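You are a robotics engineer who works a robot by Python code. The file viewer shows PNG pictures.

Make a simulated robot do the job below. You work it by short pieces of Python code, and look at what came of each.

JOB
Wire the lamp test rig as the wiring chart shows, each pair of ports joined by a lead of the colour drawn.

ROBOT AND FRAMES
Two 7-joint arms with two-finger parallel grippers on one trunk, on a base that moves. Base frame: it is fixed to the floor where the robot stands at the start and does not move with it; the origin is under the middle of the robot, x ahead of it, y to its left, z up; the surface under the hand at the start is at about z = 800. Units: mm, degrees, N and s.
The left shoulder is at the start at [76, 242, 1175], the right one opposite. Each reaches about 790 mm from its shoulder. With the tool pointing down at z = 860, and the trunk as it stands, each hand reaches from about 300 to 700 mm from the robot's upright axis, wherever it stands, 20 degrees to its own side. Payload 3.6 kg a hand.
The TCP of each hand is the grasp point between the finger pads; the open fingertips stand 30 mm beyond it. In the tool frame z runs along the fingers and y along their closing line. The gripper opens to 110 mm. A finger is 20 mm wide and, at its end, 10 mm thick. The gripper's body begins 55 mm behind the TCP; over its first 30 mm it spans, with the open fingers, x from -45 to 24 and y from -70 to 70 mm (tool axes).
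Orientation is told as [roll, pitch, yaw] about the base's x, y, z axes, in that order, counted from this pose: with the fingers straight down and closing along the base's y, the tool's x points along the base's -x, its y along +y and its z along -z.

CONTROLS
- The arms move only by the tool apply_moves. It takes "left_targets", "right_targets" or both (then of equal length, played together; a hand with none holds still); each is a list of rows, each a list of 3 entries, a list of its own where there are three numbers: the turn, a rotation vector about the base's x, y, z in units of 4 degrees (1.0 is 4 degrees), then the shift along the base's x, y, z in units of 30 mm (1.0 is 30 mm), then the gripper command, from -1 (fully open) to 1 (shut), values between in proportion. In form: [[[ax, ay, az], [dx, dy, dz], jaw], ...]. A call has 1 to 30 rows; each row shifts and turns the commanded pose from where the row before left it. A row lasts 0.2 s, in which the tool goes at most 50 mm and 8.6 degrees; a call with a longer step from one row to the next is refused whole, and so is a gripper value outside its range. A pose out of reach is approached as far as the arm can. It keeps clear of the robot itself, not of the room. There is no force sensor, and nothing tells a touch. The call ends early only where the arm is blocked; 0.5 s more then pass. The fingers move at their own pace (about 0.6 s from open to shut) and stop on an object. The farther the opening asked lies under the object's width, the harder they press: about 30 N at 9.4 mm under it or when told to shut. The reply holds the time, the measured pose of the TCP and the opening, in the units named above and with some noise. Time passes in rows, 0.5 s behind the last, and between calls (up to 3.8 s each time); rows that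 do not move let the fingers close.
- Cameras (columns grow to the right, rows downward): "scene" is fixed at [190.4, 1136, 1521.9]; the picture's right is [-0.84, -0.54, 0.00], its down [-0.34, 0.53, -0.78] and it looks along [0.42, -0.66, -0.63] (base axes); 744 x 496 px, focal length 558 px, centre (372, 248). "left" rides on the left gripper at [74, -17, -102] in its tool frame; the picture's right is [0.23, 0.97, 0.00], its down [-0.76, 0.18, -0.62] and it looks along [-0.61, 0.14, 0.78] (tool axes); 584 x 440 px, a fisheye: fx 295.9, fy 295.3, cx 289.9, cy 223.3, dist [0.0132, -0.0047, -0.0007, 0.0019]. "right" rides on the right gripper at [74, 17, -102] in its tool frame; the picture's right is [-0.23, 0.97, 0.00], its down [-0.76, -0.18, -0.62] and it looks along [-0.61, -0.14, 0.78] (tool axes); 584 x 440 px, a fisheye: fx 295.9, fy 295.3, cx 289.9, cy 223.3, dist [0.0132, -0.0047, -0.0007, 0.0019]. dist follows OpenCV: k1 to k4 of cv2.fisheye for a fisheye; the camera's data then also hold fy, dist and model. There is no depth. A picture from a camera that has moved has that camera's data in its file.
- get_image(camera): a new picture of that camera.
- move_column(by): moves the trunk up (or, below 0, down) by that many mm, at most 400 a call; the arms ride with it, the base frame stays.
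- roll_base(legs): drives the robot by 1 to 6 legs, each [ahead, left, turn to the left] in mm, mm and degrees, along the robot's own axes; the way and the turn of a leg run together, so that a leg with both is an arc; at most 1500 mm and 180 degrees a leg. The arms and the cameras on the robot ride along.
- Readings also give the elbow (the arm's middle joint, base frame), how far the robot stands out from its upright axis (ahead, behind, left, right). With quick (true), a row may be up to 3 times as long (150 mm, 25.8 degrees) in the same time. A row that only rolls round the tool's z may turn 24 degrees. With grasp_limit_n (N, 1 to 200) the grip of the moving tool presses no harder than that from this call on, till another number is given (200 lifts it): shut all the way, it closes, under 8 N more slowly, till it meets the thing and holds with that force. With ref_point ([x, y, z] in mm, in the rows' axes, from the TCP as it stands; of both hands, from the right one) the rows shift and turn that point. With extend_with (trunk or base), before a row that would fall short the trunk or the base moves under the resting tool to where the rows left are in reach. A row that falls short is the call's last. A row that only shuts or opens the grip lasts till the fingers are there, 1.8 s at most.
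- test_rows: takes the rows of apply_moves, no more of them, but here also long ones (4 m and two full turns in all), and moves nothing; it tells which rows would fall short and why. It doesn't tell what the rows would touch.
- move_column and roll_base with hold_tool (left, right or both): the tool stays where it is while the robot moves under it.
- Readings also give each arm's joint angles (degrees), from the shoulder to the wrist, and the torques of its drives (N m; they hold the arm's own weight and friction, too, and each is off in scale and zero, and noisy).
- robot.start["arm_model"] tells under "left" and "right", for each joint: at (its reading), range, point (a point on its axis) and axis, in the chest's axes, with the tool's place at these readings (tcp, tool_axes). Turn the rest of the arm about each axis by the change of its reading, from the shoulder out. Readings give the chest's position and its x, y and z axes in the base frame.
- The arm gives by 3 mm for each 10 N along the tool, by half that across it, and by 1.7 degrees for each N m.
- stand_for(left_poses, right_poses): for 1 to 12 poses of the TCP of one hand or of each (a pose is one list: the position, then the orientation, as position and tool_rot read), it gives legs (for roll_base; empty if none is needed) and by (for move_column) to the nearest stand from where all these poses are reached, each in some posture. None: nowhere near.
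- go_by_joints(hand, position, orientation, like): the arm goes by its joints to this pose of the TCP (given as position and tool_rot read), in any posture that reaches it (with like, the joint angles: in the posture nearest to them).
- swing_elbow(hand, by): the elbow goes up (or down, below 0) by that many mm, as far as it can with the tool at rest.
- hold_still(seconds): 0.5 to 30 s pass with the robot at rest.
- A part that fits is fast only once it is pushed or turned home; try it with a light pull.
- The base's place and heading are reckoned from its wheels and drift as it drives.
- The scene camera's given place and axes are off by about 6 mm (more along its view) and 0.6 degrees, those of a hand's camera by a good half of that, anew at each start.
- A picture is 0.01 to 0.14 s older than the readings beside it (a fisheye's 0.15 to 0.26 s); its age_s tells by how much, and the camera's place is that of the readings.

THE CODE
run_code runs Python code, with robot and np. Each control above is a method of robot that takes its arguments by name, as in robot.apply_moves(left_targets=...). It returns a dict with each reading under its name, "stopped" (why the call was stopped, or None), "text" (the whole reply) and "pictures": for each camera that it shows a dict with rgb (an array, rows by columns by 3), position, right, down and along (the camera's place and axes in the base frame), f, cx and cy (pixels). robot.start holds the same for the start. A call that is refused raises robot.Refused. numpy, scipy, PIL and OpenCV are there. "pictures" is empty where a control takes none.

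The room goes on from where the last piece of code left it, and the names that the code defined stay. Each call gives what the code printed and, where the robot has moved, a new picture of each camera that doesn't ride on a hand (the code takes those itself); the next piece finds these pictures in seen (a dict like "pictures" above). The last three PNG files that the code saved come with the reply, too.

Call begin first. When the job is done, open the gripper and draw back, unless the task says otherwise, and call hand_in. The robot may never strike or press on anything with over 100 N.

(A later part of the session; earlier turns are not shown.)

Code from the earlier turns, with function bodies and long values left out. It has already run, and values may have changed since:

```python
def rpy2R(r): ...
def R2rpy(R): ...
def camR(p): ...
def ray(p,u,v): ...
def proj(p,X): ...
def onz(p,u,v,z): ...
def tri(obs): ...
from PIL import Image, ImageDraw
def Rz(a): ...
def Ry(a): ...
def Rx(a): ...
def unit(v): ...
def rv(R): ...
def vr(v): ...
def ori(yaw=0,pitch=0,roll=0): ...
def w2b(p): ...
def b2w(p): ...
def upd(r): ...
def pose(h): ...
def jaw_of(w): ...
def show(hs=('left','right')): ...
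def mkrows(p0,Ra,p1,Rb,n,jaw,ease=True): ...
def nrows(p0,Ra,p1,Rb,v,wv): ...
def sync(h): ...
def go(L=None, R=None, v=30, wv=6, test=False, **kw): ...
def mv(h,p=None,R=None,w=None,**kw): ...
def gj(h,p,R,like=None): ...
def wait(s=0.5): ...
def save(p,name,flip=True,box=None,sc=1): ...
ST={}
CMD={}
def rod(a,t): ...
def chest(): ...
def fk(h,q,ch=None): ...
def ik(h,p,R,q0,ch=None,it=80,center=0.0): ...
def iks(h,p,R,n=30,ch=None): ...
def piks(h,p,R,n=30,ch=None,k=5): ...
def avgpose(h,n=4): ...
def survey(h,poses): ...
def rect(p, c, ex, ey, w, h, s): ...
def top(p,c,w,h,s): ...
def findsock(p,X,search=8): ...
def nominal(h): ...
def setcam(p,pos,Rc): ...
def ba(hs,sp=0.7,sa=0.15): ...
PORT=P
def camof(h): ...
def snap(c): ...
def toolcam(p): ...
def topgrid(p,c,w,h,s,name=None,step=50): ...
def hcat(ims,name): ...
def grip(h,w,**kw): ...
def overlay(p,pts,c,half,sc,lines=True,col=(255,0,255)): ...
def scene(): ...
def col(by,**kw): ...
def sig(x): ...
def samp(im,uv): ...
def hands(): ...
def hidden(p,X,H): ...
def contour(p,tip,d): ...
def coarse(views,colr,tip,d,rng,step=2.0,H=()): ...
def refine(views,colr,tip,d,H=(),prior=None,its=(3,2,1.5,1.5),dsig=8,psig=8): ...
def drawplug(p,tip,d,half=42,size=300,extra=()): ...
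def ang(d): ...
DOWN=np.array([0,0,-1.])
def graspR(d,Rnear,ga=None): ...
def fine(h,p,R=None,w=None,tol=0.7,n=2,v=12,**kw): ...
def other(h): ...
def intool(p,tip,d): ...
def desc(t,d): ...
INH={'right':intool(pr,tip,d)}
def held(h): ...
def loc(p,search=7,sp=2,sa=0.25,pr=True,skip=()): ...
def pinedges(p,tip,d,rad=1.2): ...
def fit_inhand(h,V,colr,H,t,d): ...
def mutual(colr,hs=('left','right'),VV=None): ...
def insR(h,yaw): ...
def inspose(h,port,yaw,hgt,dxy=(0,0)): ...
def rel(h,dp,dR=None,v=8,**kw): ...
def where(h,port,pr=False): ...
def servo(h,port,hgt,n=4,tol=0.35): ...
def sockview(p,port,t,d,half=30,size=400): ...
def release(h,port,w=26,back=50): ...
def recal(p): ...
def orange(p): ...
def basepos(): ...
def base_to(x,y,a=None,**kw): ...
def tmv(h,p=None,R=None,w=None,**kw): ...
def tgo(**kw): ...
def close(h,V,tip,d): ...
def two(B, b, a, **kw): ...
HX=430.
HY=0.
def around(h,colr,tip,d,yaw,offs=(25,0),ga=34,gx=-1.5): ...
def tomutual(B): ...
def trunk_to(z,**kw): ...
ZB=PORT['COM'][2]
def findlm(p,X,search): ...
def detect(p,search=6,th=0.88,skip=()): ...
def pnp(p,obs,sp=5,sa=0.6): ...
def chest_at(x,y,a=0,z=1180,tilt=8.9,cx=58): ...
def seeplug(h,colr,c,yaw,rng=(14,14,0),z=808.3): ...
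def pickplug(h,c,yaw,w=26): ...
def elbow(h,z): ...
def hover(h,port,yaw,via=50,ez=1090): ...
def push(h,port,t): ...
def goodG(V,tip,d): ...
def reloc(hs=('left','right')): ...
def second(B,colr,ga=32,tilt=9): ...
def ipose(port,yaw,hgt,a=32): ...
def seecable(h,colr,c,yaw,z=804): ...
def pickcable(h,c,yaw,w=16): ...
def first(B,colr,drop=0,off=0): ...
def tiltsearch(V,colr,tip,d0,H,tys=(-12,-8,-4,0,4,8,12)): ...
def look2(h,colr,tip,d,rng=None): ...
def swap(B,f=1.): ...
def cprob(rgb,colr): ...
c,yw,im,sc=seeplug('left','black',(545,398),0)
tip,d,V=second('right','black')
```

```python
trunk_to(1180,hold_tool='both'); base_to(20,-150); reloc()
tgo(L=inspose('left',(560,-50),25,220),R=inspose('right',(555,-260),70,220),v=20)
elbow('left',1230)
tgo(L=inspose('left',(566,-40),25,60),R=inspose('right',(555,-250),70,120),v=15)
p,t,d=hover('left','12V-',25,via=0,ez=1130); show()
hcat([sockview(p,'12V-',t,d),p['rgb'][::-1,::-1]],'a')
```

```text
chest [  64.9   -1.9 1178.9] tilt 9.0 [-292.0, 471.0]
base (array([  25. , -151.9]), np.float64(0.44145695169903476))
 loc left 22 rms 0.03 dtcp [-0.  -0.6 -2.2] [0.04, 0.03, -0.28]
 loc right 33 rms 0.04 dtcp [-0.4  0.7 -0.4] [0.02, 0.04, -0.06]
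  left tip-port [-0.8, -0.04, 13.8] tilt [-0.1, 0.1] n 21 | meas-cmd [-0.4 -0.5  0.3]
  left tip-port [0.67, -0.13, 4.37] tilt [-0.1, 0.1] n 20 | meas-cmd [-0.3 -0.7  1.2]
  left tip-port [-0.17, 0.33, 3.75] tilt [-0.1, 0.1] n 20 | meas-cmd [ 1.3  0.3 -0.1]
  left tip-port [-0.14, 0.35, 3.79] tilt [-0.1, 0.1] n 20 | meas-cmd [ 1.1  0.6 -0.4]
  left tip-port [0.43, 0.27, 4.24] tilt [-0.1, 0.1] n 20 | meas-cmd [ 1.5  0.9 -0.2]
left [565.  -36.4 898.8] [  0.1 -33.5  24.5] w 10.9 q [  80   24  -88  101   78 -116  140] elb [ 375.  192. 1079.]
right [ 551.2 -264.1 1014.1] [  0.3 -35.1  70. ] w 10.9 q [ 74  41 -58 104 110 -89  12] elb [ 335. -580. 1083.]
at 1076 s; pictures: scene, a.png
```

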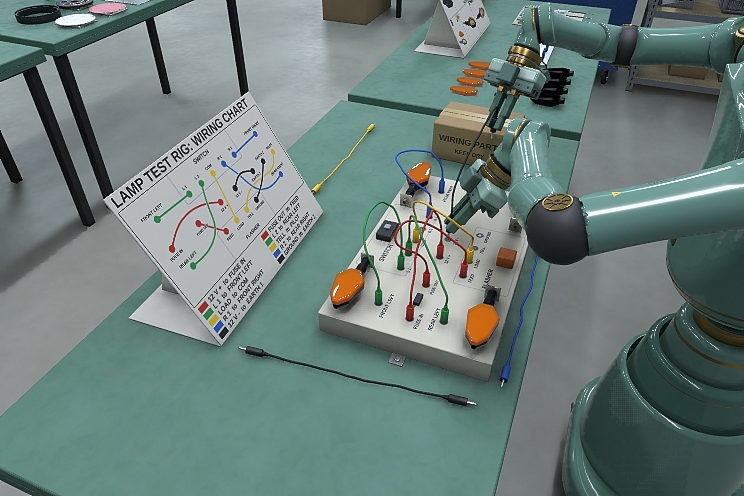

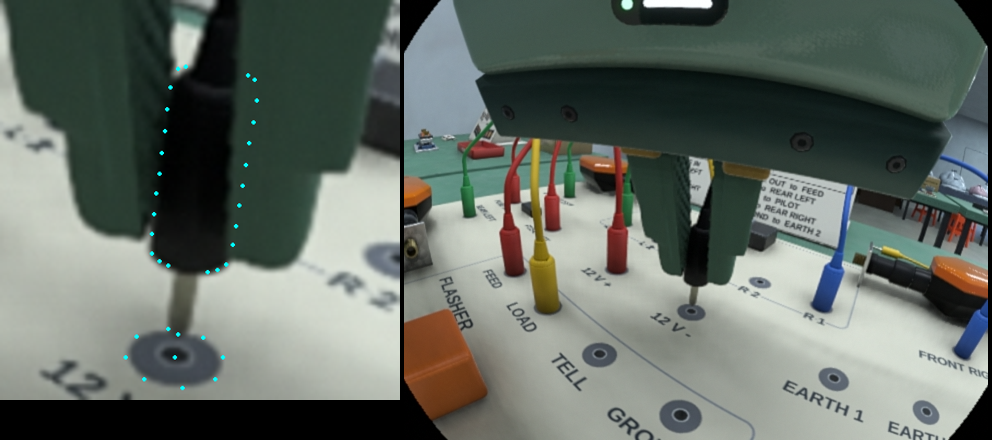

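```python
tmv('right',*inspose('right',(560,-240),70,95),v=10); wait(); p,t,d=servo('left','12V-',4,n=2,tol=0.6)
ok,ims=push('left','12V-',t)
if ok:
    release('left','12V-',w=24); rel('left',np.array([-50,-25,90.]),v=15); sync('left'); tmv('left',[450,-60,1110],ori(5,-25)); tmv('left',[410,130,1130],ori(-40,-15),44)
    elbow('right',1130)
    p,t,d=hover('right','EARTH1',70,via=70); ims.append(sockview(p,'EARTH1',t,d)); show(); ims.append(p['rgb'][::-1,::-1])
hcat(ims,'a')
```

```text
left tip-port [0.41, 0.29, 4.19] tilt [-0.1, 0.1] n 20 | meas-cmd [ 1.5  1.  -0.2]
 aim -4.5  left tip-port [0.08, -0.16, -3.68] tilt [-0.2, 0.3] n 19 | meas-cmd [-0.4 -0.5  0.1]
 aim -11  left tip-port [0.13, -0.1, -9.3] tilt [-0.2, 0.3] n 18 | meas-cmd [ 0.1 -0.7  1.1]
 aim -18  left tip-port [0.21, -0.05, -14.54] tilt [0.0, 0.5] n 18 | meas-cmd [-0.2  0.   3.2]
 aim -21.5  left tip-port [0.29, -0.03, -15.61] tilt [0.2, 0.5] n 17 | meas-cmd [ 0.8 -1.8  6. ]
 aim -23.5  left tip-port [0.3, -0.04, -15.62] tilt [0.3, 0.5] n 17 | meas-cmd [ 0.7 -1.8  7.9]
 pull  left tip-port [0.2, -0.06, -15.62] tilt [-0.4, 0.2] n 17 | meas-cmd [ 1.3 -1.5 -1.1]
  right tip-port [-0.94, -0.03, 13.47] tilt [0.2, 0.1] n 23 | meas-cmd [-0.7 -0.6 -1.4]
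  right tip-port [-0.12, 0.29, 4.94] tilt [0.2, 0.1] n 21 | meas-cmd [ 0.4 -0.9  0.1]
left [ 411.2  130.4 1131. ] [ -0.2 -14.9 -39.8] w 43.6 q [  86   67  -44  128  152 -134   71] elb [ 236.  369. 1167.]
right [ 573.8 -123.8  899.8] [ -0.1 -35.3  69.7] w 10.9 q [ 78  21 -82  86  91 -63  11] elb [ 386. -472. 1073.]
at 1101 s; pictures: scene, a.png
```

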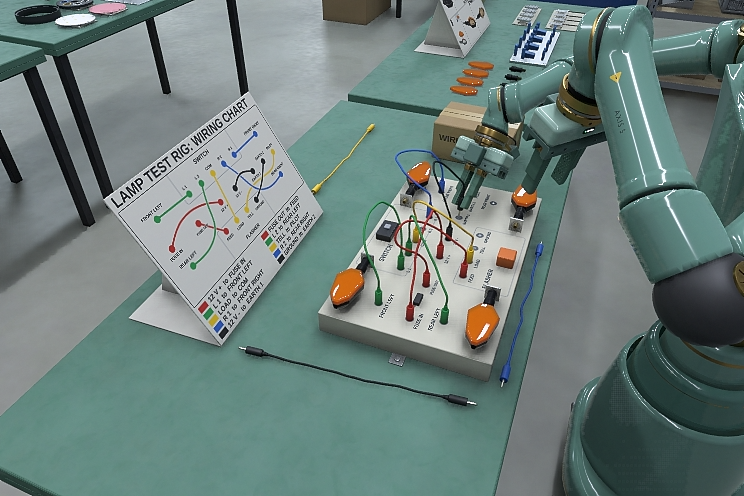

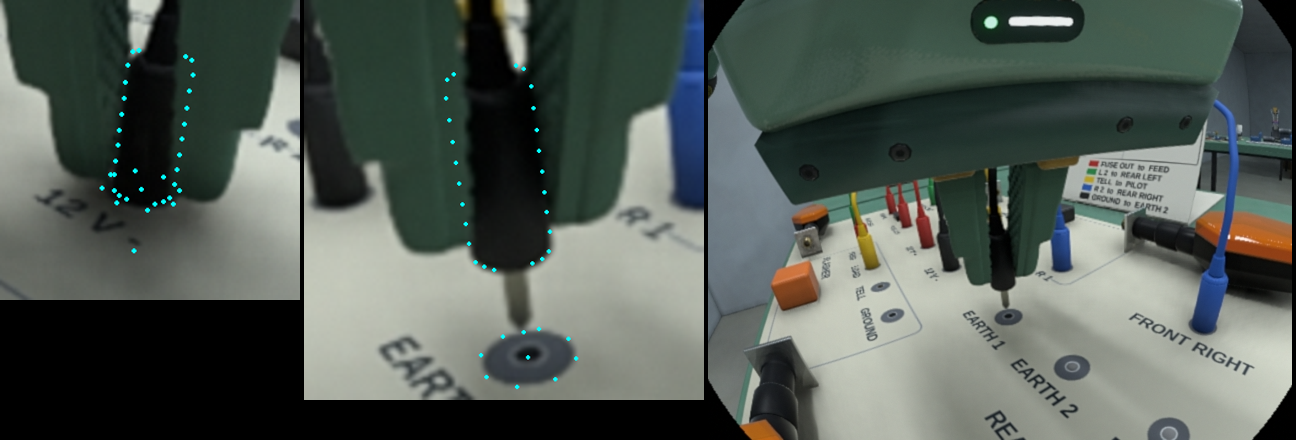

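```python
ok,ims=push('right','EARTH1',t)
if ok:
    release('right','EARTH1',w=24); rel('right',np.array([-20,-60,90.]),v=15); sync('right'); tmv('right',[490,-330,1110],ori(60,-20),44)
    base_to(10,0); reloc(('right',))
    tmv('left',[450,320,1100],ori(0,0),40); tmv('left',[458,306,900],v=25); wait(); show()
    c,yw,im,sc=seeplug('left','black',(458,305),3); ims.append(im); ims.append(snap('left')['rgb'][::-1,::-1])
hcat(ims,'a')
```

```text
aim -4.5  right tip-port [-0.22, -1.02, -4.25] tilt [0.1, 0.0] n 19 | meas-cmd [-0.4 -1.2  0.9]
 aim -11  right tip-port [-0.12, -0.73, -9.61] tilt [0.2, 0.0] n 19 | meas-cmd [-0.7 -1.6  3. ]
 aim -18  right tip-port [-0.09, -0.62, -10.88] tilt [0.4, 0.4] n 19 | meas-cmd [-0.6 -0.8  7.6]
 aim -21.5  right tip-port [-0.05, -0.55, -11.99] tilt [0.6, 0.5] n 17 | meas-cmd [-1.  -1.2  9.1]
 aim -23.5  right tip-port [-0.02, -0.51, -12.52] tilt [0.6, 0.6] n 17 | meas-cmd [-0.9 -0.2  9.7]
 NOT SEATED
at 1109 s; pictures: scene, a.png
```

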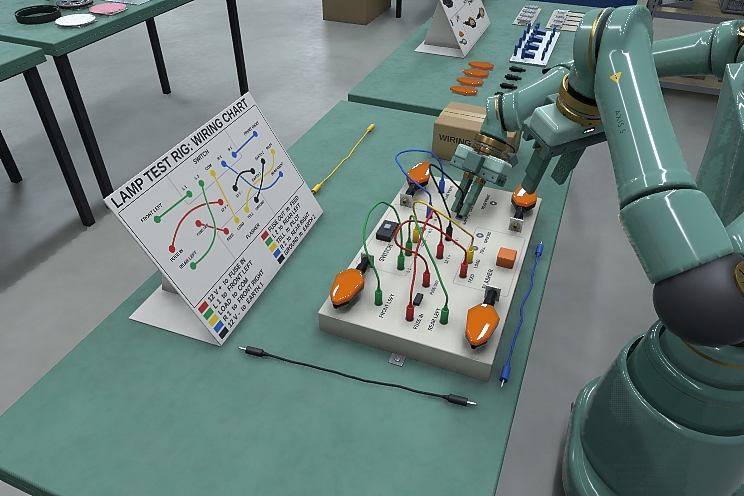

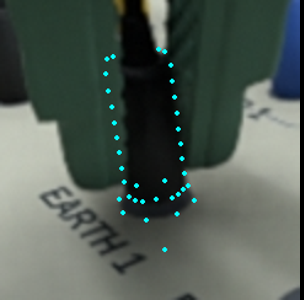

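```python
wait(); p0,t0,d0=where('right','EARTH1'); ims=[sockview(p0,'EARTH1',t0,d0)]
grip('right',20); wait(1); p,t,d=where('right','EARTH1'); ims.append(sockview(p,'EARTH1',t,d))
tt,dd,info=refine([p],'black',PORT['EARTH1']+[0,0,-12.5],DOWN,[(p['tp'],p['tR'],20)],prior=lambda a,b:np.r_[(a-PORT['EARTH1'])[:2]/.1,b[:2]*57.3/.5]); print(tt-PORT['EARTH1'],info,desc(*intool(p,tt,dd)))
ims.append(sockview(p,'EARTH1',tt,dd)); hcat(ims,'a')
```

```text
right tip-port [-0.05, -0.5, -14.06] tilt [-0.0, -0.4] n 18 | meas-cmd [-0.5 -0.  -1.2]
  right tip-port [0.33, 0.31, -12.8] tilt [0.2, 0.3] n 15 | meas-cmd [-1.7 -1.4 -0.7]
[  0.   -0.  -14.1] {'n': [19], 'rms': 0.26, 'b': [0.15]} tip [19.1  0.7 49. ] ang 35.3 side 0.7
at 1111 s; pictures: scene, a.png
```

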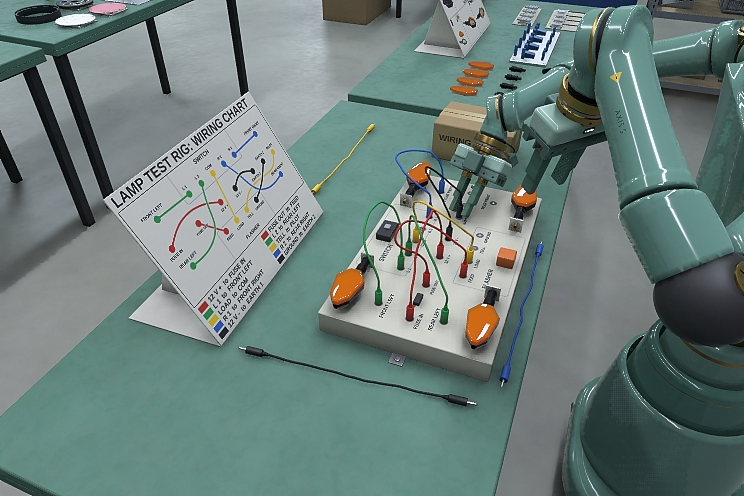

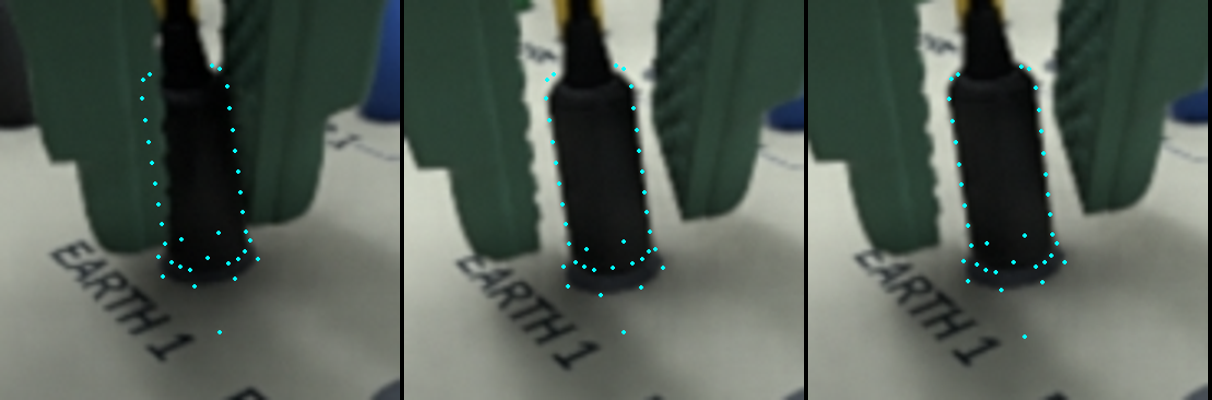

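```python
rel('right',np.array([0,0,1.5]),v=3); wait(); grip('right',0); wait(); p=loc(snap('right')); INH['right']=intool(p,PORT['EARTH1']+[0,0,-14.1],DOWN); print(desc(*INH['right']))
z0=-14.1
for aim in (-18,-20.5,-22.5):
    rel('right',np.array([0,0,aim-z0]),v=2); z0=aim; wait(); p,t,d=where('right','EARTH1')
z=t[2]-ZB; rel('right',np.array([0,0,z-z0]),v=3); wait(); p,t,d=where('right','EARTH1')
grip('right',22); wait(1); p=loc(snap('right'))
def seat(p,port,colr,z=-15.5,H=None):
    H=[(p['tp'],p['tR'],ST[p['name']+'_width'])] if H is None else H
    tt,dd,info=refine([p],colr,PORT[port]+[0,0,z],DOWN,H,prior=lambda a,b:np.r_[(a-PORT[port])[:2]/.1,b[:2]*57.3/.5],its=(2,1.5,1.2)); print(' ',port,'depth %.2f'%(ZB-tt[2]),info); return sockview(p,port,tt,dd)
hcat([seat(p,'EARTH1','black')],'a')
```

```text
loc right 18 rms 0.07 dtcp [-0.7  1.2  1.4] [0.03, -0.03, -0.2]
tip [20.3  0.4 51. ] ang 35.4 side 0.0
  right tip-port [0.1, 0.04, -15.08] tilt [0.2, 0.1] n 18 | meas-cmd [-0.8 -1.8  3.7]
  right tip-port [0.16, 0.05, -16.4] tilt [0.2, 0.2] n 16 | meas-cmd [-0.7  0.2  4.6]
  right tip-port [0.19, 0.06, -16.43] tilt [0.2, 0.3] n 17 | meas-cmd [-0.8  0.1  6.6]
  right tip-port [0.17, 0.02, -16.43] tilt [0.0, 0.1] n 18 | meas-cmd [-0.5  0.3  0.6]
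 loc right 18 rms 0.05 dtcp [-0.5  0.7  0.3] [0.03, 0.02, -0.14]
  EARTH1 depth 17.01 {'n': [20], 'rms': 0.43, 'b': [0.2]}
at 1119 s; pictures: scene, a.png
```

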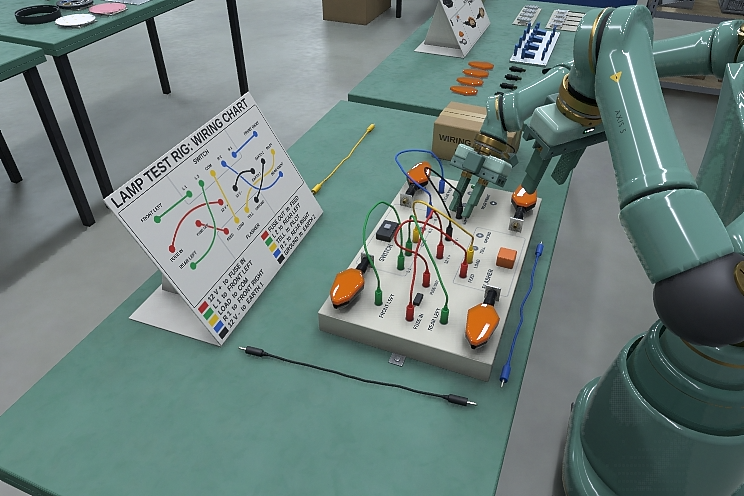

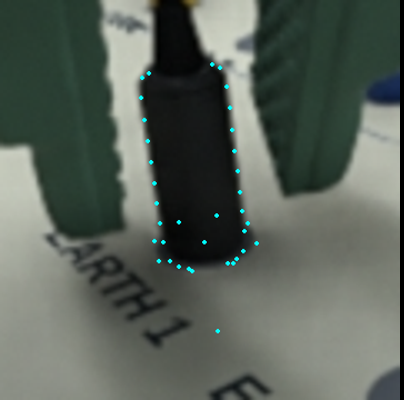

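```python
release('right','EARTH1',w=24); rel('right',np.array([-20,-60,90.]),v=15); sync('right'); tmv('right',[490,-330,1110],ori(60,-20),44)
base_to(10,0); reloc(('right',))
tmv('left',[450,320,1100],ori(0,0),40); tmv('left',[458,306,900],v=25); wait(); show()
c,yw,im,sc=seeplug('left','black',(458,305),3)
hcat([im,snap('left')['rgb'][::-1,::-1]],'a')
```

```text
base (array([4.2, 2.1]), np.float64(0.44145695169903476))
 loc right 32 rms 0.03 dtcp [-0.1  0.4  1.2] [-0.06, 0.06, -0.16]
left [457.5 308.  900.1] [ 0.1 -0.2 -0.1] w 40.0 q [  69   60  -68  110  110 -110   83] elb [ 239.  497. 1094.]
right [ 477.1 -176.2 1112.3] [  0.2 -20.5  60.3] w 43.8 q [110  53 -82 114 132 -98  33] elb [ 292. -473. 1221.]
 plug centre [458.3 303.5 808.2] yaw 5.8 {'n': [26], 'rms': 0.37, 'b': [-0.13]} 0.9
at 1133 s; pictures: scene, a.png
```

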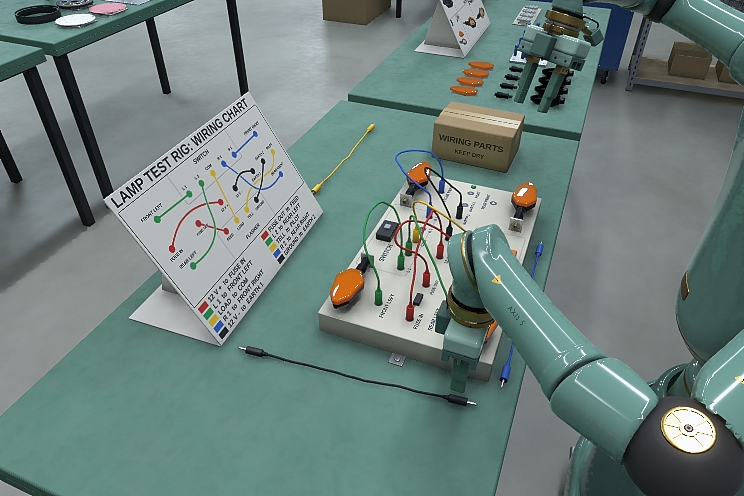

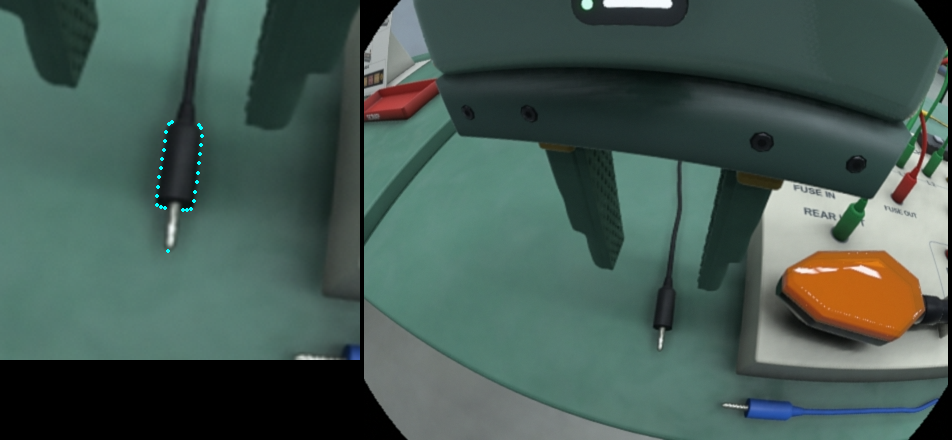

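```python
GS=35.0
pickplug('left',c,yw,w=24)
tmv('left',[490,340,1000],ori(0,0),v=15); tmv('left',[560,370,1120],v=15)
col(290); assert pose('left')[0][2]>1380
tmv('left',[440,330,1430],ori(-40,0),v=20); tmv('left',[430,120,1430],ori(-90,0),v=20)
tip,d,V=first('right','black')
if goodG(V,tip,d):
    close('right',V,tip,d); swap('right'); tip,d,V=second('right','black')
```

```text
at [459.  303.8 832.4]
 width 10.8
chest [  10.8   -1.  1467.6] tilt 0.6 [-582.0, 181.0]
  tilt scores [np.float64(0.49), np.float64(0.54), np.float64(0.59), np.float64(0.6), np.float64(0.57), np.float64(0.52), np.float64(0.5)]
 plug [ 429.4   16.3 1073.1] [-0.3, 0.4] {'n': [26, 26], 'rms': 0.26, 'b': [-0.27, -0.2], 'sc': 0.86}
 plug [ 429.5   17.1 1073.3] [-0.3, 1.8] {'n': [26, 26], 'rms': 0.28, 'b': [-0.26, -0.25], 'sc': 0.9}
 plug [ 428.3   21.3 1069.5] [-0.5, 1.9] {'n': [26, 14], 'rms': 0.33, 'b': [0.4, -0.32], 'sc': 0.89}
 in tool tip [15.4  0.3 56. ] ang 32.9 side 0.5 G [-3.6 -0.  26.6]
 plug [ 428.7   17.4 1072.3] [-0.2, 2.1] {'n': [26, 26], 'rms': 0.45, 'b': [0.03, -0.28], 'sc': 0.9}
 in tool tip [19.6  1.  46.3] ang 34.7 side -0.3 G [-0.3  1.2 17.5]
 plug [ 429.9   17.  1074.1] [-0.2, 2.9] {'n': [26, 26], 'rms': 0.36, 'b': [-0.28, -0.26], 'sc': 0.87}
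 in tool tip [16.6 -0.2 49.2] ang 33.4 side -0.1 G [-2.7 -0.1 20. ]
 closed right 10.9
  tilt scores [np.float64(0.49), np.float64(0.51), np.float64(0.53), np.float64(0.56), np.float64(0.55), np.float64(0.53), np.float64(0.47)]
 plug [ 428.5  -23.3 1069.6] [0.3, -8.8] {'n': [21, 26], 'rms': 0.32, 'b': [-0.34, -0.34], 'sc': 0.85}
 plug [ 427.1  -29.4 1068.8] [-0.2, -9.4] {'n': [23, 18], 'rms': 0.56, 'b': [0.17, -0.24], 'sc': 0.88}
 plug [ 428.1  -24.  1070.6] [-0.2, -9.7] {'n': [22, 26], 'rms': 0.34, 'b': [-0.21, -0.37], 'sc': 0.86}
 in tool tip [21.3  0.3 45.8] ang 31.7 side 0.1 G [ 2.9  0.2 16.1]
 plug [ 427.9  -23.6 1068.9] [-0.1, -9.4] {'n': [24, 26], 'rms': 0.61, 'b': [-0.1, -0.3], 'sc': 0.88}
 in tool tip [18.  -0.7 51.3] ang 32.5 side 0.0 G [-0.8 -0.7 21.8]
at 1189 s; pictures: scene, a.png, b.png
```

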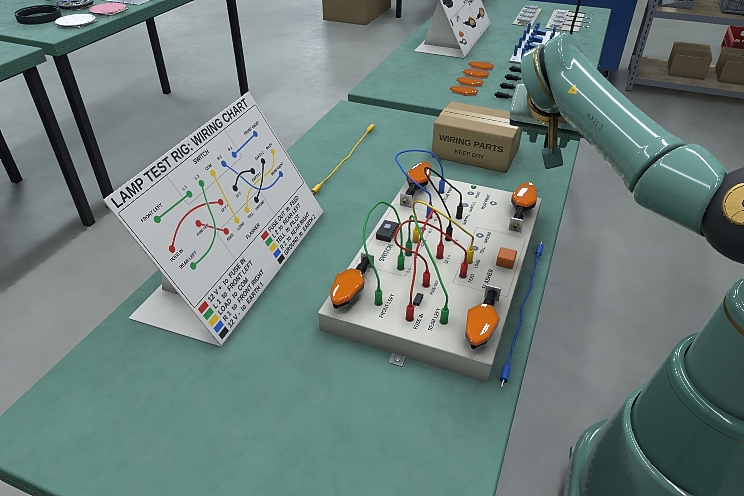

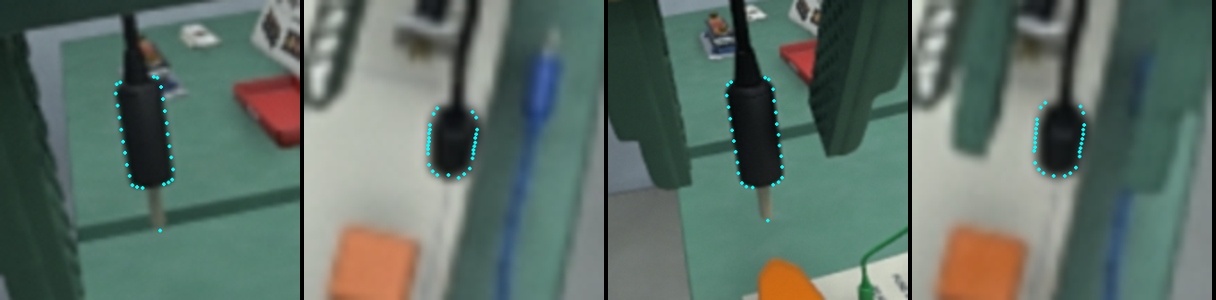

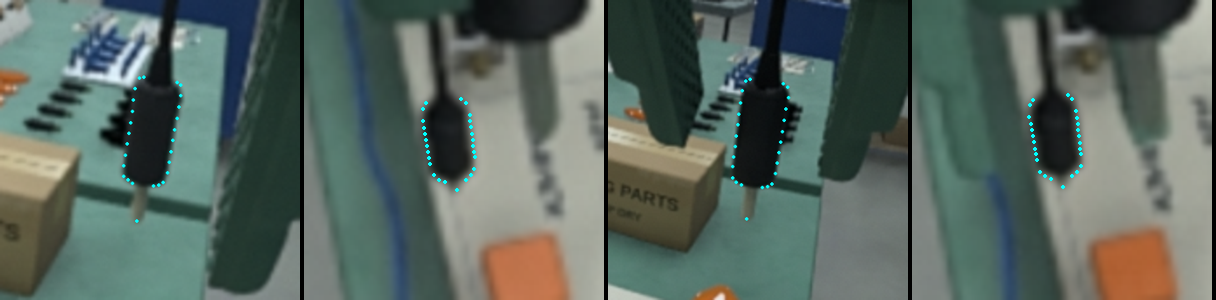

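```python
close('left',V,tip,d); tomutual('right'); I0=dict(INH); VV=mutual('black'); I1=dict(INH)
import shutil; shutil.copy('a.png','b.png')
def mutual2(colr):
    # the measured hand lower and ahead, seen from above-side against the panel
    res={}; ims=[]
    for h in ('right','left'):
        s=1 if h=='left' else -1; me=([HX+40,HY+s*70,1120],ori(-s*35,-33)); ot=([HX+10,HY-s*70,1165],ori(s*50,-33))
        tgo(**(dict(L=me,R=ot) if h=='left' else dict(R=me,L=ot)),v=15); wait(1); mutual(colr,hs=(h,)); ims.append(Image.open('a.png').copy())
    hcat(ims,'a')
mutual2('black')
```

```text
closed left 11.1
 loc left 28 rms 0.04 dtcp [ 0.2 -1.2 -1.4] [-0.04, 0.06, -0.27]
 loc right 32 rms 0.04 dtcp [-0.7 -0.5  0.1] [0.09, 0.15, -0.17]
left {'n': [8, 13], 'rms': 0.43, 'b': [0.13, -0.43], 'pin': [4, 5]} tip [17.6 -0.2 50.9] ang 34.3 side -0.3
right {'n': [9, 9], 'rms': 0.25, 'b': [-0.18, 0.05], 'pin': [4, 5]} tip [16.6  0.1 49.9] ang 33.5 side -0.8
 loc left 28 rms 0.04 dtcp [ 0.8 -1.3 -0.5] [0.02, -0.09, -0.24]
 loc right 28 rms 0.02 dtcp [ 0.5 -1.6  0.7] [0.14, 0.01, -0.19]
right {'n': [8, 4], 'rms': 0.2, 'b': [-0.23, 0.08], 'pin': [4, 1]} tip [16.   0.4 50.6] ang 32.7 side 0.3
 loc left 29 rms 0.03 dtcp [ 0.4 -1.  -1.3] [-0.08, -0.03, -0.33]
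 loc right 26 rms 0.05 dtcp [ 0.  -1.8  0. ] [0.11, 0.06, -0.21]
left {'n': [8, 5], 'rms': 0.24, 'b': [-0.12, -0.07], 'pin': [4, 5]} tip [17.3 -0.2 51.3] ang 32.2 side -0.2
at 1200 s; pictures: scene, b.png, a.png
```

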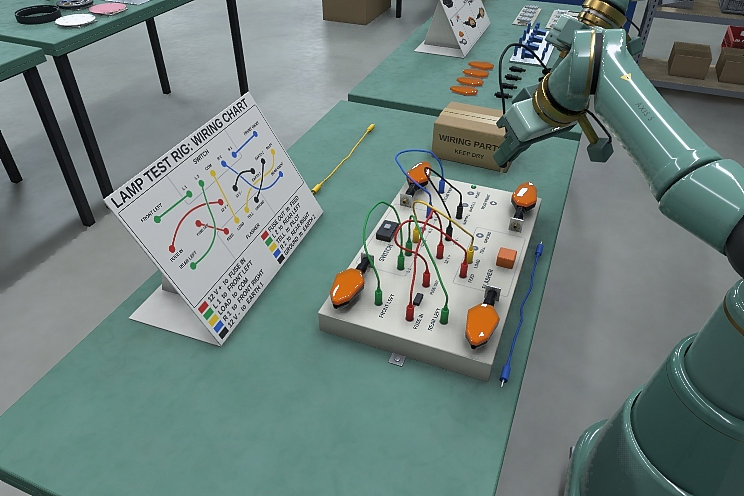

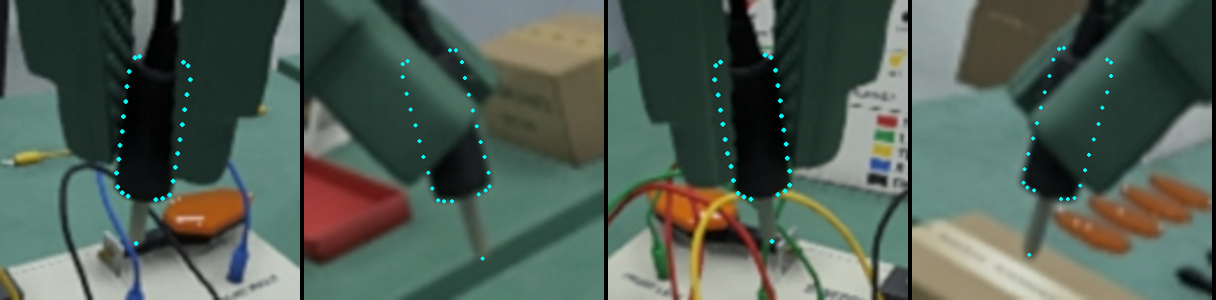

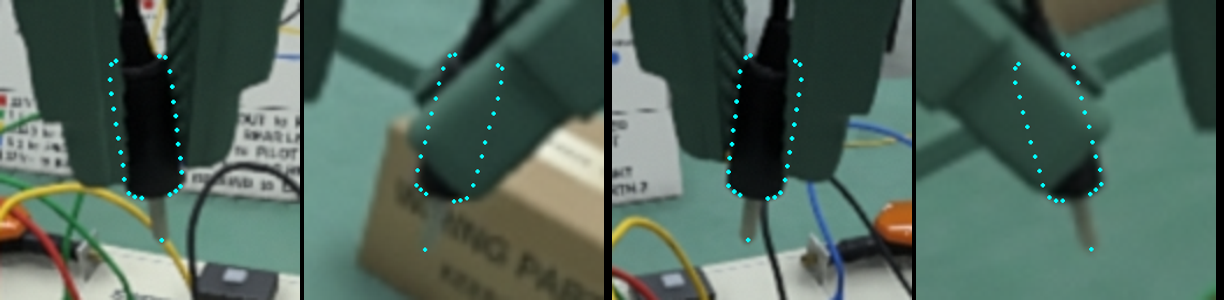

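```python
for h in INH: INH[h]=((INH[h][0]+I1[h][0])/2,unit((INH[h][1]+I1[h][1])*[1,0,1]))
lib=r'''
def push(h,port,t):
    z0=t[2]-PORT[port][2]; ims=[]; zs=[]; aims=[-4.5,-11,-17,-20,-22,-23.5]; regrips=0
    while aims:
        aim=aims.pop(0); rel(h,np.array([0,0,aim-z0]),v=3); z0=aim; wait(0.5); print(' aim',aim,end=''); p,t,d=where(h,port); z=t[2]-PORT[port][2]; zs.append(z)
        if aim>-12 and z-aim>(3 if aim>-5 else 4.5):
            print(' NOT ENTERED'); ims.append(sockview(p,port,t,d,size=300)); rel(h,np.array([0,0,5-aim]),v=3); return False,ims
        if z>-14.5 and z-aim>6.5 and regrips<2:
            print(' binding: grip again'); regrips+=1; rel(h,np.array([0,0,z-aim]),v=3); z0=z; wait(); p,t,d=where(h,port); z=t[2]-ZB
            grip(h,18); wait(0.5); grip(h,0); wait(0.5); p=loc(snap(h),pr=False); INH[h]=intool(p,PORT[port]+[0,0,z],DOWN); z0=z; aims=[-17,-20,-22,-23.5]
        elif z<=-14.5 and z-aim>5.5 and abs(zs[-1]-zs[-2])<0.3: break
    ims.append(sockview(p,port,t,d,size=300))
    if z>-14.5 or abs(zs[-1]-zs[-2])>0.5: print(' NOT SEATED'); rel(h,np.array([0,0,z-z0]),v=3); return False,ims
    rel(h,np.array([0,0,z-z0+1.3]),v=3); wait(); print(' pull',end=''); p,t,d=where(h,port)
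    rel(h,np.array([0,0,-6.3]),v=3); rel(h,np.array([0,0,4.5]),v=3)
    return True,ims
'''
open('lib26.py','w').write(lib); exec(lib)
tgo(L=([HX+10,HY+75,1150],ori(-45,-33)),R=([HX+10,HY-75,1150],ori(45,-33)),v=20)
trunk_to(1180,hold_tool='both'); base_to(10,-150); reloc()
tgo(L=inspose('left',(505,-66),0,220),R=inspose('right',(560,-250),65,220),v=20)
tgo(L=inspose('left',(510,-66),0,60),R=inspose('right',(565,-250),65,100),v=15)
p,t,d=hover('left','GROUND',0,via=0,ez=1100); show()
hcat([sockview(p,'GROUND',t,d),p['rgb'][::-1,::-1]],'a')
```

```text
chest [  62.1   -0.9 1179.9] tilt 8.8 [-293.0, 470.0]
base (array([  15.4, -153.4]), np.float64(0.8414569516990351))
 loc left 19 rms 0.02 dtcp [-0.6 -1.8 -1. ] [-0.07, -0.1, -0.33]
 loc right 30 rms 0.04 dtcp [ 0.2 -1.1 -0.8] [0.08, 0.14, -0.22]
  left tip-port [0.79, -2.05, 14.59] tilt [-0.2, 0.0] n 26 | meas-cmd [-0.6 -1.4  1. ]
  left tip-port [-0.74, 1.17, 4.93] tilt [-0.2, 0.0] n 25 | meas-cmd [0.3 0.3 2.4]
  left tip-port [0.15, 0.15, 3.31] tilt [-0.2, 0.0] n 24 | meas-cmd [-1.   0.6 -0.3]
left [507.  -65.  899.8] [  0.1 -33.1  -0.3] w 11.1 q [  76   29  -87  115   69 -106  118] elb [ 347.  217. 1066.]
right [ 559.7 -265.6  997.3] [  0.1 -33.1  65.2] w 10.9 q [ 77  41 -64 101 106 -85  14] elb [ 334. -576. 1095.]
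at 1219 s; pictures: scene, a.png
```

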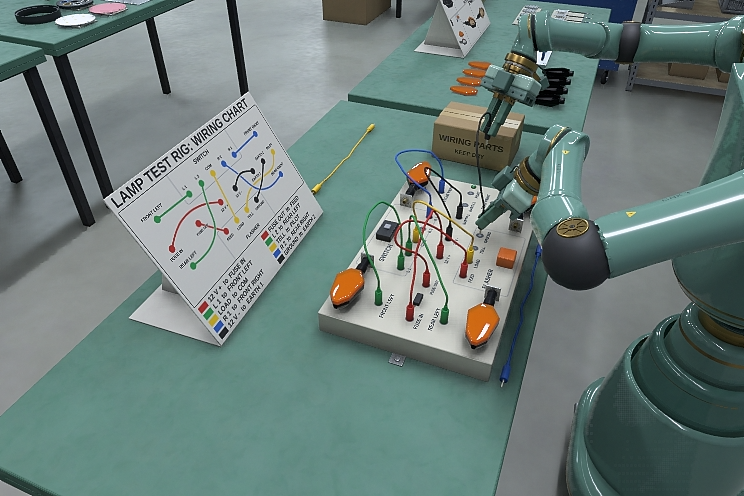

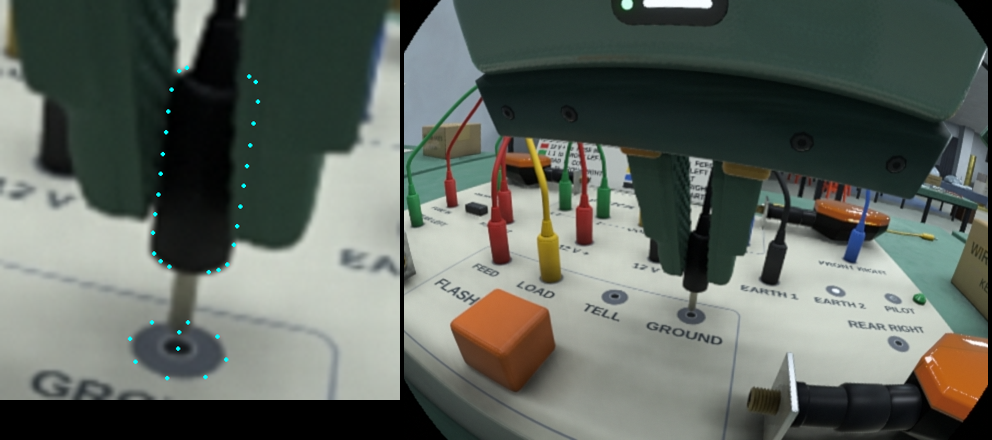

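```python
ok,ims=push('left','GROUND',t)
if ok:
    release('left','GROUND',w=24); rel('left',np.array([-50,0,100.]),v=15); sync('left'); tmv('left',[410,-40,1110],ori(-10,-25)); tmv('left',[400,130,1130],ori(-40,-15),44)
    elbow('right',1130)
    p,t,d=hover('right','EARTH2',65,via=70); ims.append(sockview(p,'EARTH2',t,d)); show(); ims.append(p['rgb'][::-1,::-1])
hcat(ims,'a')
```

```text
aim -4.5  left tip-port [0.21, -0.11, -4.01] tilt [-0.1, 0.1] n 24 | meas-cmd [-0.5 -0.5  1.7]
 aim -11  left tip-port [0.24, -0.1, -8.63] tilt [-0.0, 0.1] n 20 | meas-cmd [0.1 0.6 3.2]
 aim -17  left tip-port [0.25, -0.08, -11.65] tilt [0.2, 0.1] n 18 | meas-cmd [ 0.1 -0.6  5.7]
 aim -20  left tip-port [0.27, -0.06, -15.01] tilt [0.1, 0.1] n 19 | meas-cmd [0.2 0.2 5.3]
 aim -22  left tip-port [0.32, -0.09, -15.78] tilt [0.3, 0.1] n 19 | meas-cmd [-0.8 -0.   6.5]
 aim -23.5  left tip-port [0.34, -0.09, -15.78] tilt [0.4, 0.1] n 19 | meas-cmd [-0.8 -0.   8. ]
 pull  left tip-port [0.21, -0.08, -15.76] tilt [-0.5, 0.2] n 19 | meas-cmd [-0.2 -0.6 -0.5]
off left [-2.3  2.3  2.8] [ 0.1 -0.1  0.1]
  right tip-port [-0.88, -3.25, 14.19] tilt [-0.2, -0.2] n 19 | meas-cmd [-0.1 -1.6  0.2]
  right tip-port [0.32, -0.07, 3.32] tilt [-0.2, -0.2] n 18 | meas-cmd [-0.8 -1.3 -0.5]
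left [ 399.4  130.3 1132. ] [ -0.1 -15.  -39.8] w 43.5 q [  92   69  -52  128  149 -128   66] elb [ 217.  372. 1182.]
right [ 571.2 -170.9  899.7] [  0.1 -32.9  64.7] w 10.9 q [ 78  27 -81  89  91 -65  14] elb [ 369. -506. 1076.]
at 1243 s; pictures: scene, a.png
```

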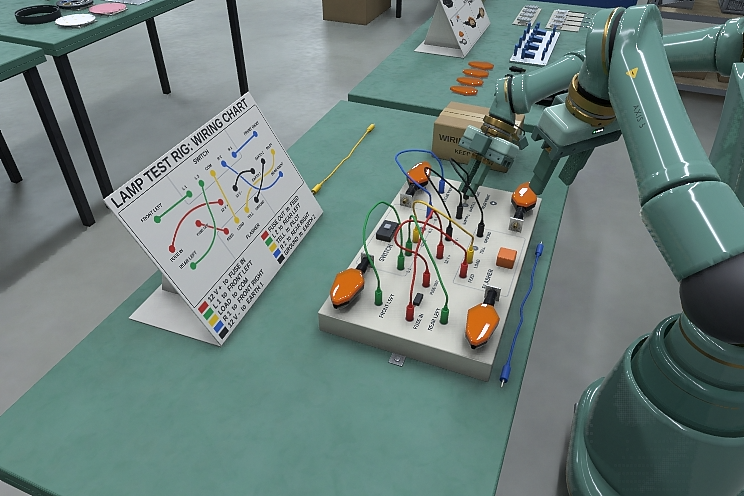

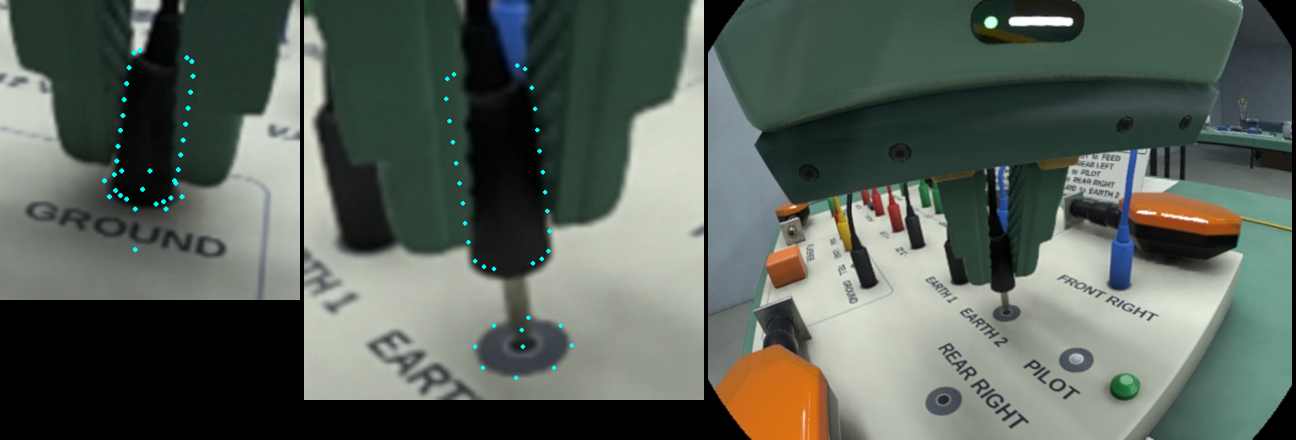

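```python
rel('right',np.array([0,0,6.]),v=4)
tmv('left',[400,-90,1020],ori(-25,-20),110,v=20); wait(1)
VV=mutual('black',hs=('right',)); 
```

```text
loc left 30 rms 0.04 dtcp [ 0.1 -1.8 -1.3] [-0.06, 0.04, -0.23]
 loc right 19 rms 0.04 dtcp [-1.1 -2.8  0.9] [-0.05, 0.08, -0.31]
right {'n': [10, 0], 'rms': 0.43, 'b': [-0.11, 0.0], 'pin': [4, 4]} tip [17.2  0.4 51.3] ang 32.2 side -0.2
at 1248 s; pictures: scene, a.png
```

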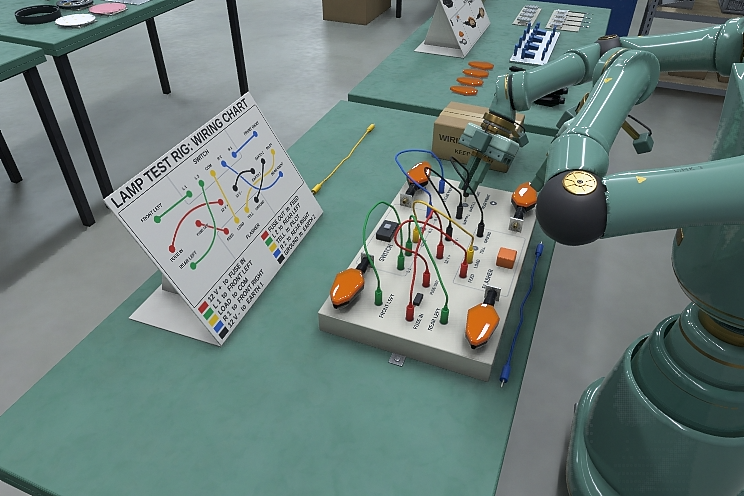

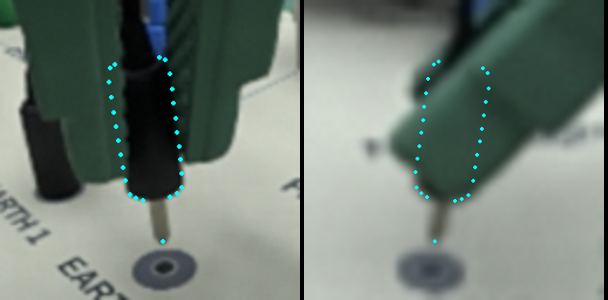

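```python
INH['right']=(INH['right'][0],unit([np.sin(np.radians(32.8)),0,np.cos(np.radians(32.8))]))
p,t,d=servo('right','EARTH2',4,tol=0.45)
ok,ims=push('right','EARTH2',t)
if ok:
    tmv('left',[400,130,1130],ori(-40,-15),44)
    release('right','EARTH2',w=24); rel('right',np.array([-25,-60,90.]),v=15); sync('right'); tmv('right',[470,-330,1100],ori(60,-20),44); wait(); ims.append(snap('right')['rgb'][::-1,::-1])
hcat(ims,'a')
```

```text
right tip-port [0.66, -0.12, 8.08] tilt [-0.1, 0.0] n 19 | meas-cmd [-0.  -1.7 -0.8]
  right tip-port [-0.17, 0.5, 4.47] tilt [-0.1, 0.0] n 17 | meas-cmd [-0.  -2.  -1.1]
  right tip-port [0.29, -0.54, 3.46] tilt [-0.1, 0.1] n 19 | meas-cmd [ 0.4 -3.  -1.4]
  right tip-port [0.46, 0.45, 3.97] tilt [-0.1, 0.0] n 17 | meas-cmd [ 0.3 -1.6 -0.4]
  right tip-port [0.46, 0.35, 3.92] tilt [-0.1, 0.0] n 17 | meas-cmd [ 0.7 -1.2 -0.4]
 aim -4.5  right tip-port [0.21, 0.16, -3.7] tilt [0.2, 0.2] n 16 | meas-cmd [-0.2 -1.7  0.1]
 aim -11  right tip-port [0.29, 0.15, -9.49] tilt [0.1, 0.3] n 15 | meas-cmd [ 1.  -0.7  1.1]
 aim -17  right tip-port [0.29, 0.16, -11.93] tilt [0.1, 0.5] n 15 | meas-cmd [ 1.2 -1.   4. ]
 aim -20  right tip-port [0.32, 0.21, -15.99] tilt [0.1, 0.3] n 15 | meas-cmd [ 0.6 -2.2  2.8]
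 aim -22  right tip-port [0.34, 0.22, -15.98] tilt [0.2, 0.4] n 15 | meas-cmd [ 0.6 -2.2  4.8]
 pull  right tip-port [0.3, 0.19, -15.98] tilt [0.0, 0.1] n 15 | meas-cmd [ 0.7 -2.  -2.4]
at 1270 s; pictures: scene, a.png
```

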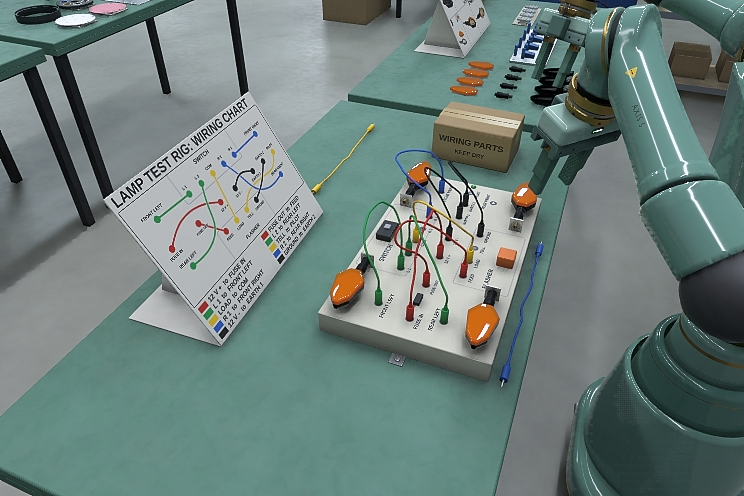

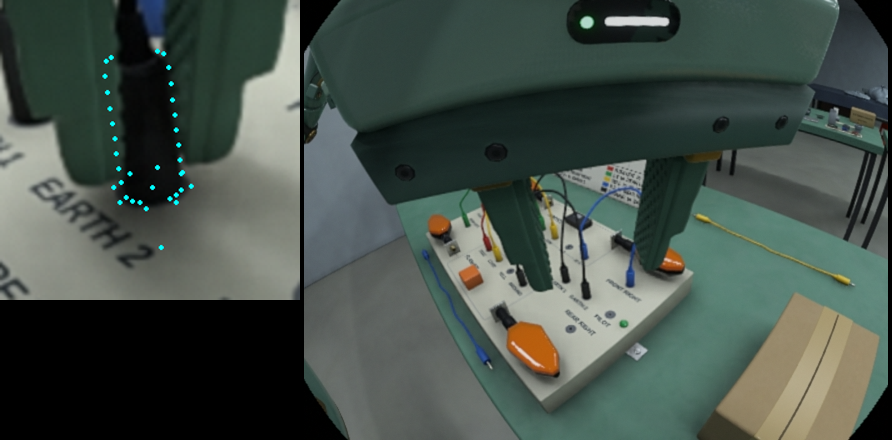

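```python
base_to(0,20); reloc(('right',))
tmv('right',[410,-80,1080],ori(90,0),60); tmv('right',[420,-40,960],v=20); wait(); p=loc(snap('right')); show()
topgrid(p,[410,-20,804],260,100,4,'a',step=20)
```

```text
base (array([-1.7, 21.3]), np.float64(1.0414569516990344))
 loc right 24 rms 0.04 dtcp [-1.4 -2.9  0.7] [0.06, 0.01, -0.29]
 frame moved [-1.4 -2.9  0. ] -0.29
 loc right 20 rms 0.03 dtcp [0.1 0.3 1.1] [-0.09, 0.08, 0.0]
left [ 385.4  304.4 1132.2] [  0.2 -14.9 -40.1] w 44.4 q [  92   68  -52  128  149 -128   66] elb [ 204.  545. 1177.]
right [419.  -38.5 961.4] [ 0.1  0.2 90. ] w 59.7 q [  96   25  -92  110  121 -107   30] elb [ 371. -322. 1163.]
at 1277 s; pictures: scene, a.png
```

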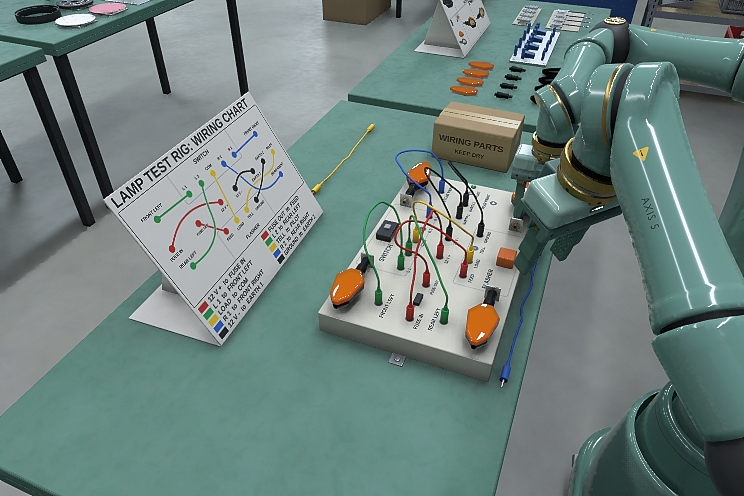

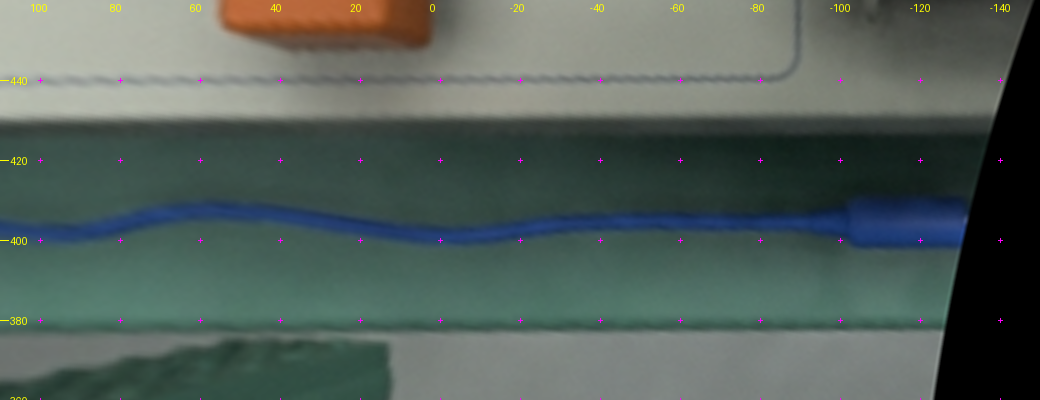

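```python
tmv('right',[399,-2,890],ori(90,0),14,v=15); wait(); p=loc(snap('right'))
rel('right',np.array([399,-2,850])-p['tp'],v=8); wait(); p=loc(snap('right')); print(p['tp']); im0=p['rgb'][::-1,::-1]
rel('right',np.array([399-p['tp'][0],0,835-p['tp'][2]]),v=5); wait(); p=loc(snap('right')); print(p['tp'],pose('right')[0]-CMD['right'][0])
rel('right',np.array([399.2-p['tp'][0],0,831.6-p['tp'][2]]),v=2); wait(); p=loc(snap('right')); print(p['tp'],pose('right')[0]-CMD['right'][0])
grip('right',0); print(ST['right_width'])
rel('right',np.array([0,0,30.]),v=6); wait(); p=snap('right'); print(ST['right_width']); hcat([im0,p['rgb'][::-1,::-1]],'a')
```

```text
loc right 12 rms 0.03 dtcp [0.5 0.5 1.2] [-0.17, -0.08, -0.11]
 loc right 7 rms 0.03 dtcp [-0.5  0.2  1.2] [-0.11, 0.0, -0.1]
[399.5  -2.1 851. ]
 loc right 3 rms 0.03 dtcp [-0.2 -0.2 -0.1] [-0.05, 0.03, 0.03]
[398.6  -2.2 834.8] [-0.2  0.1  0.6]
 loc right 3 rms 0.03 dtcp [0.6 0.  0.9] [-0.04, -0.01, 0.0]
[399.4  -2.1 832.4] [-0.1 -0.1  1. ]
3.0
3.0
at 1287 s; pictures: scene, a.png
```

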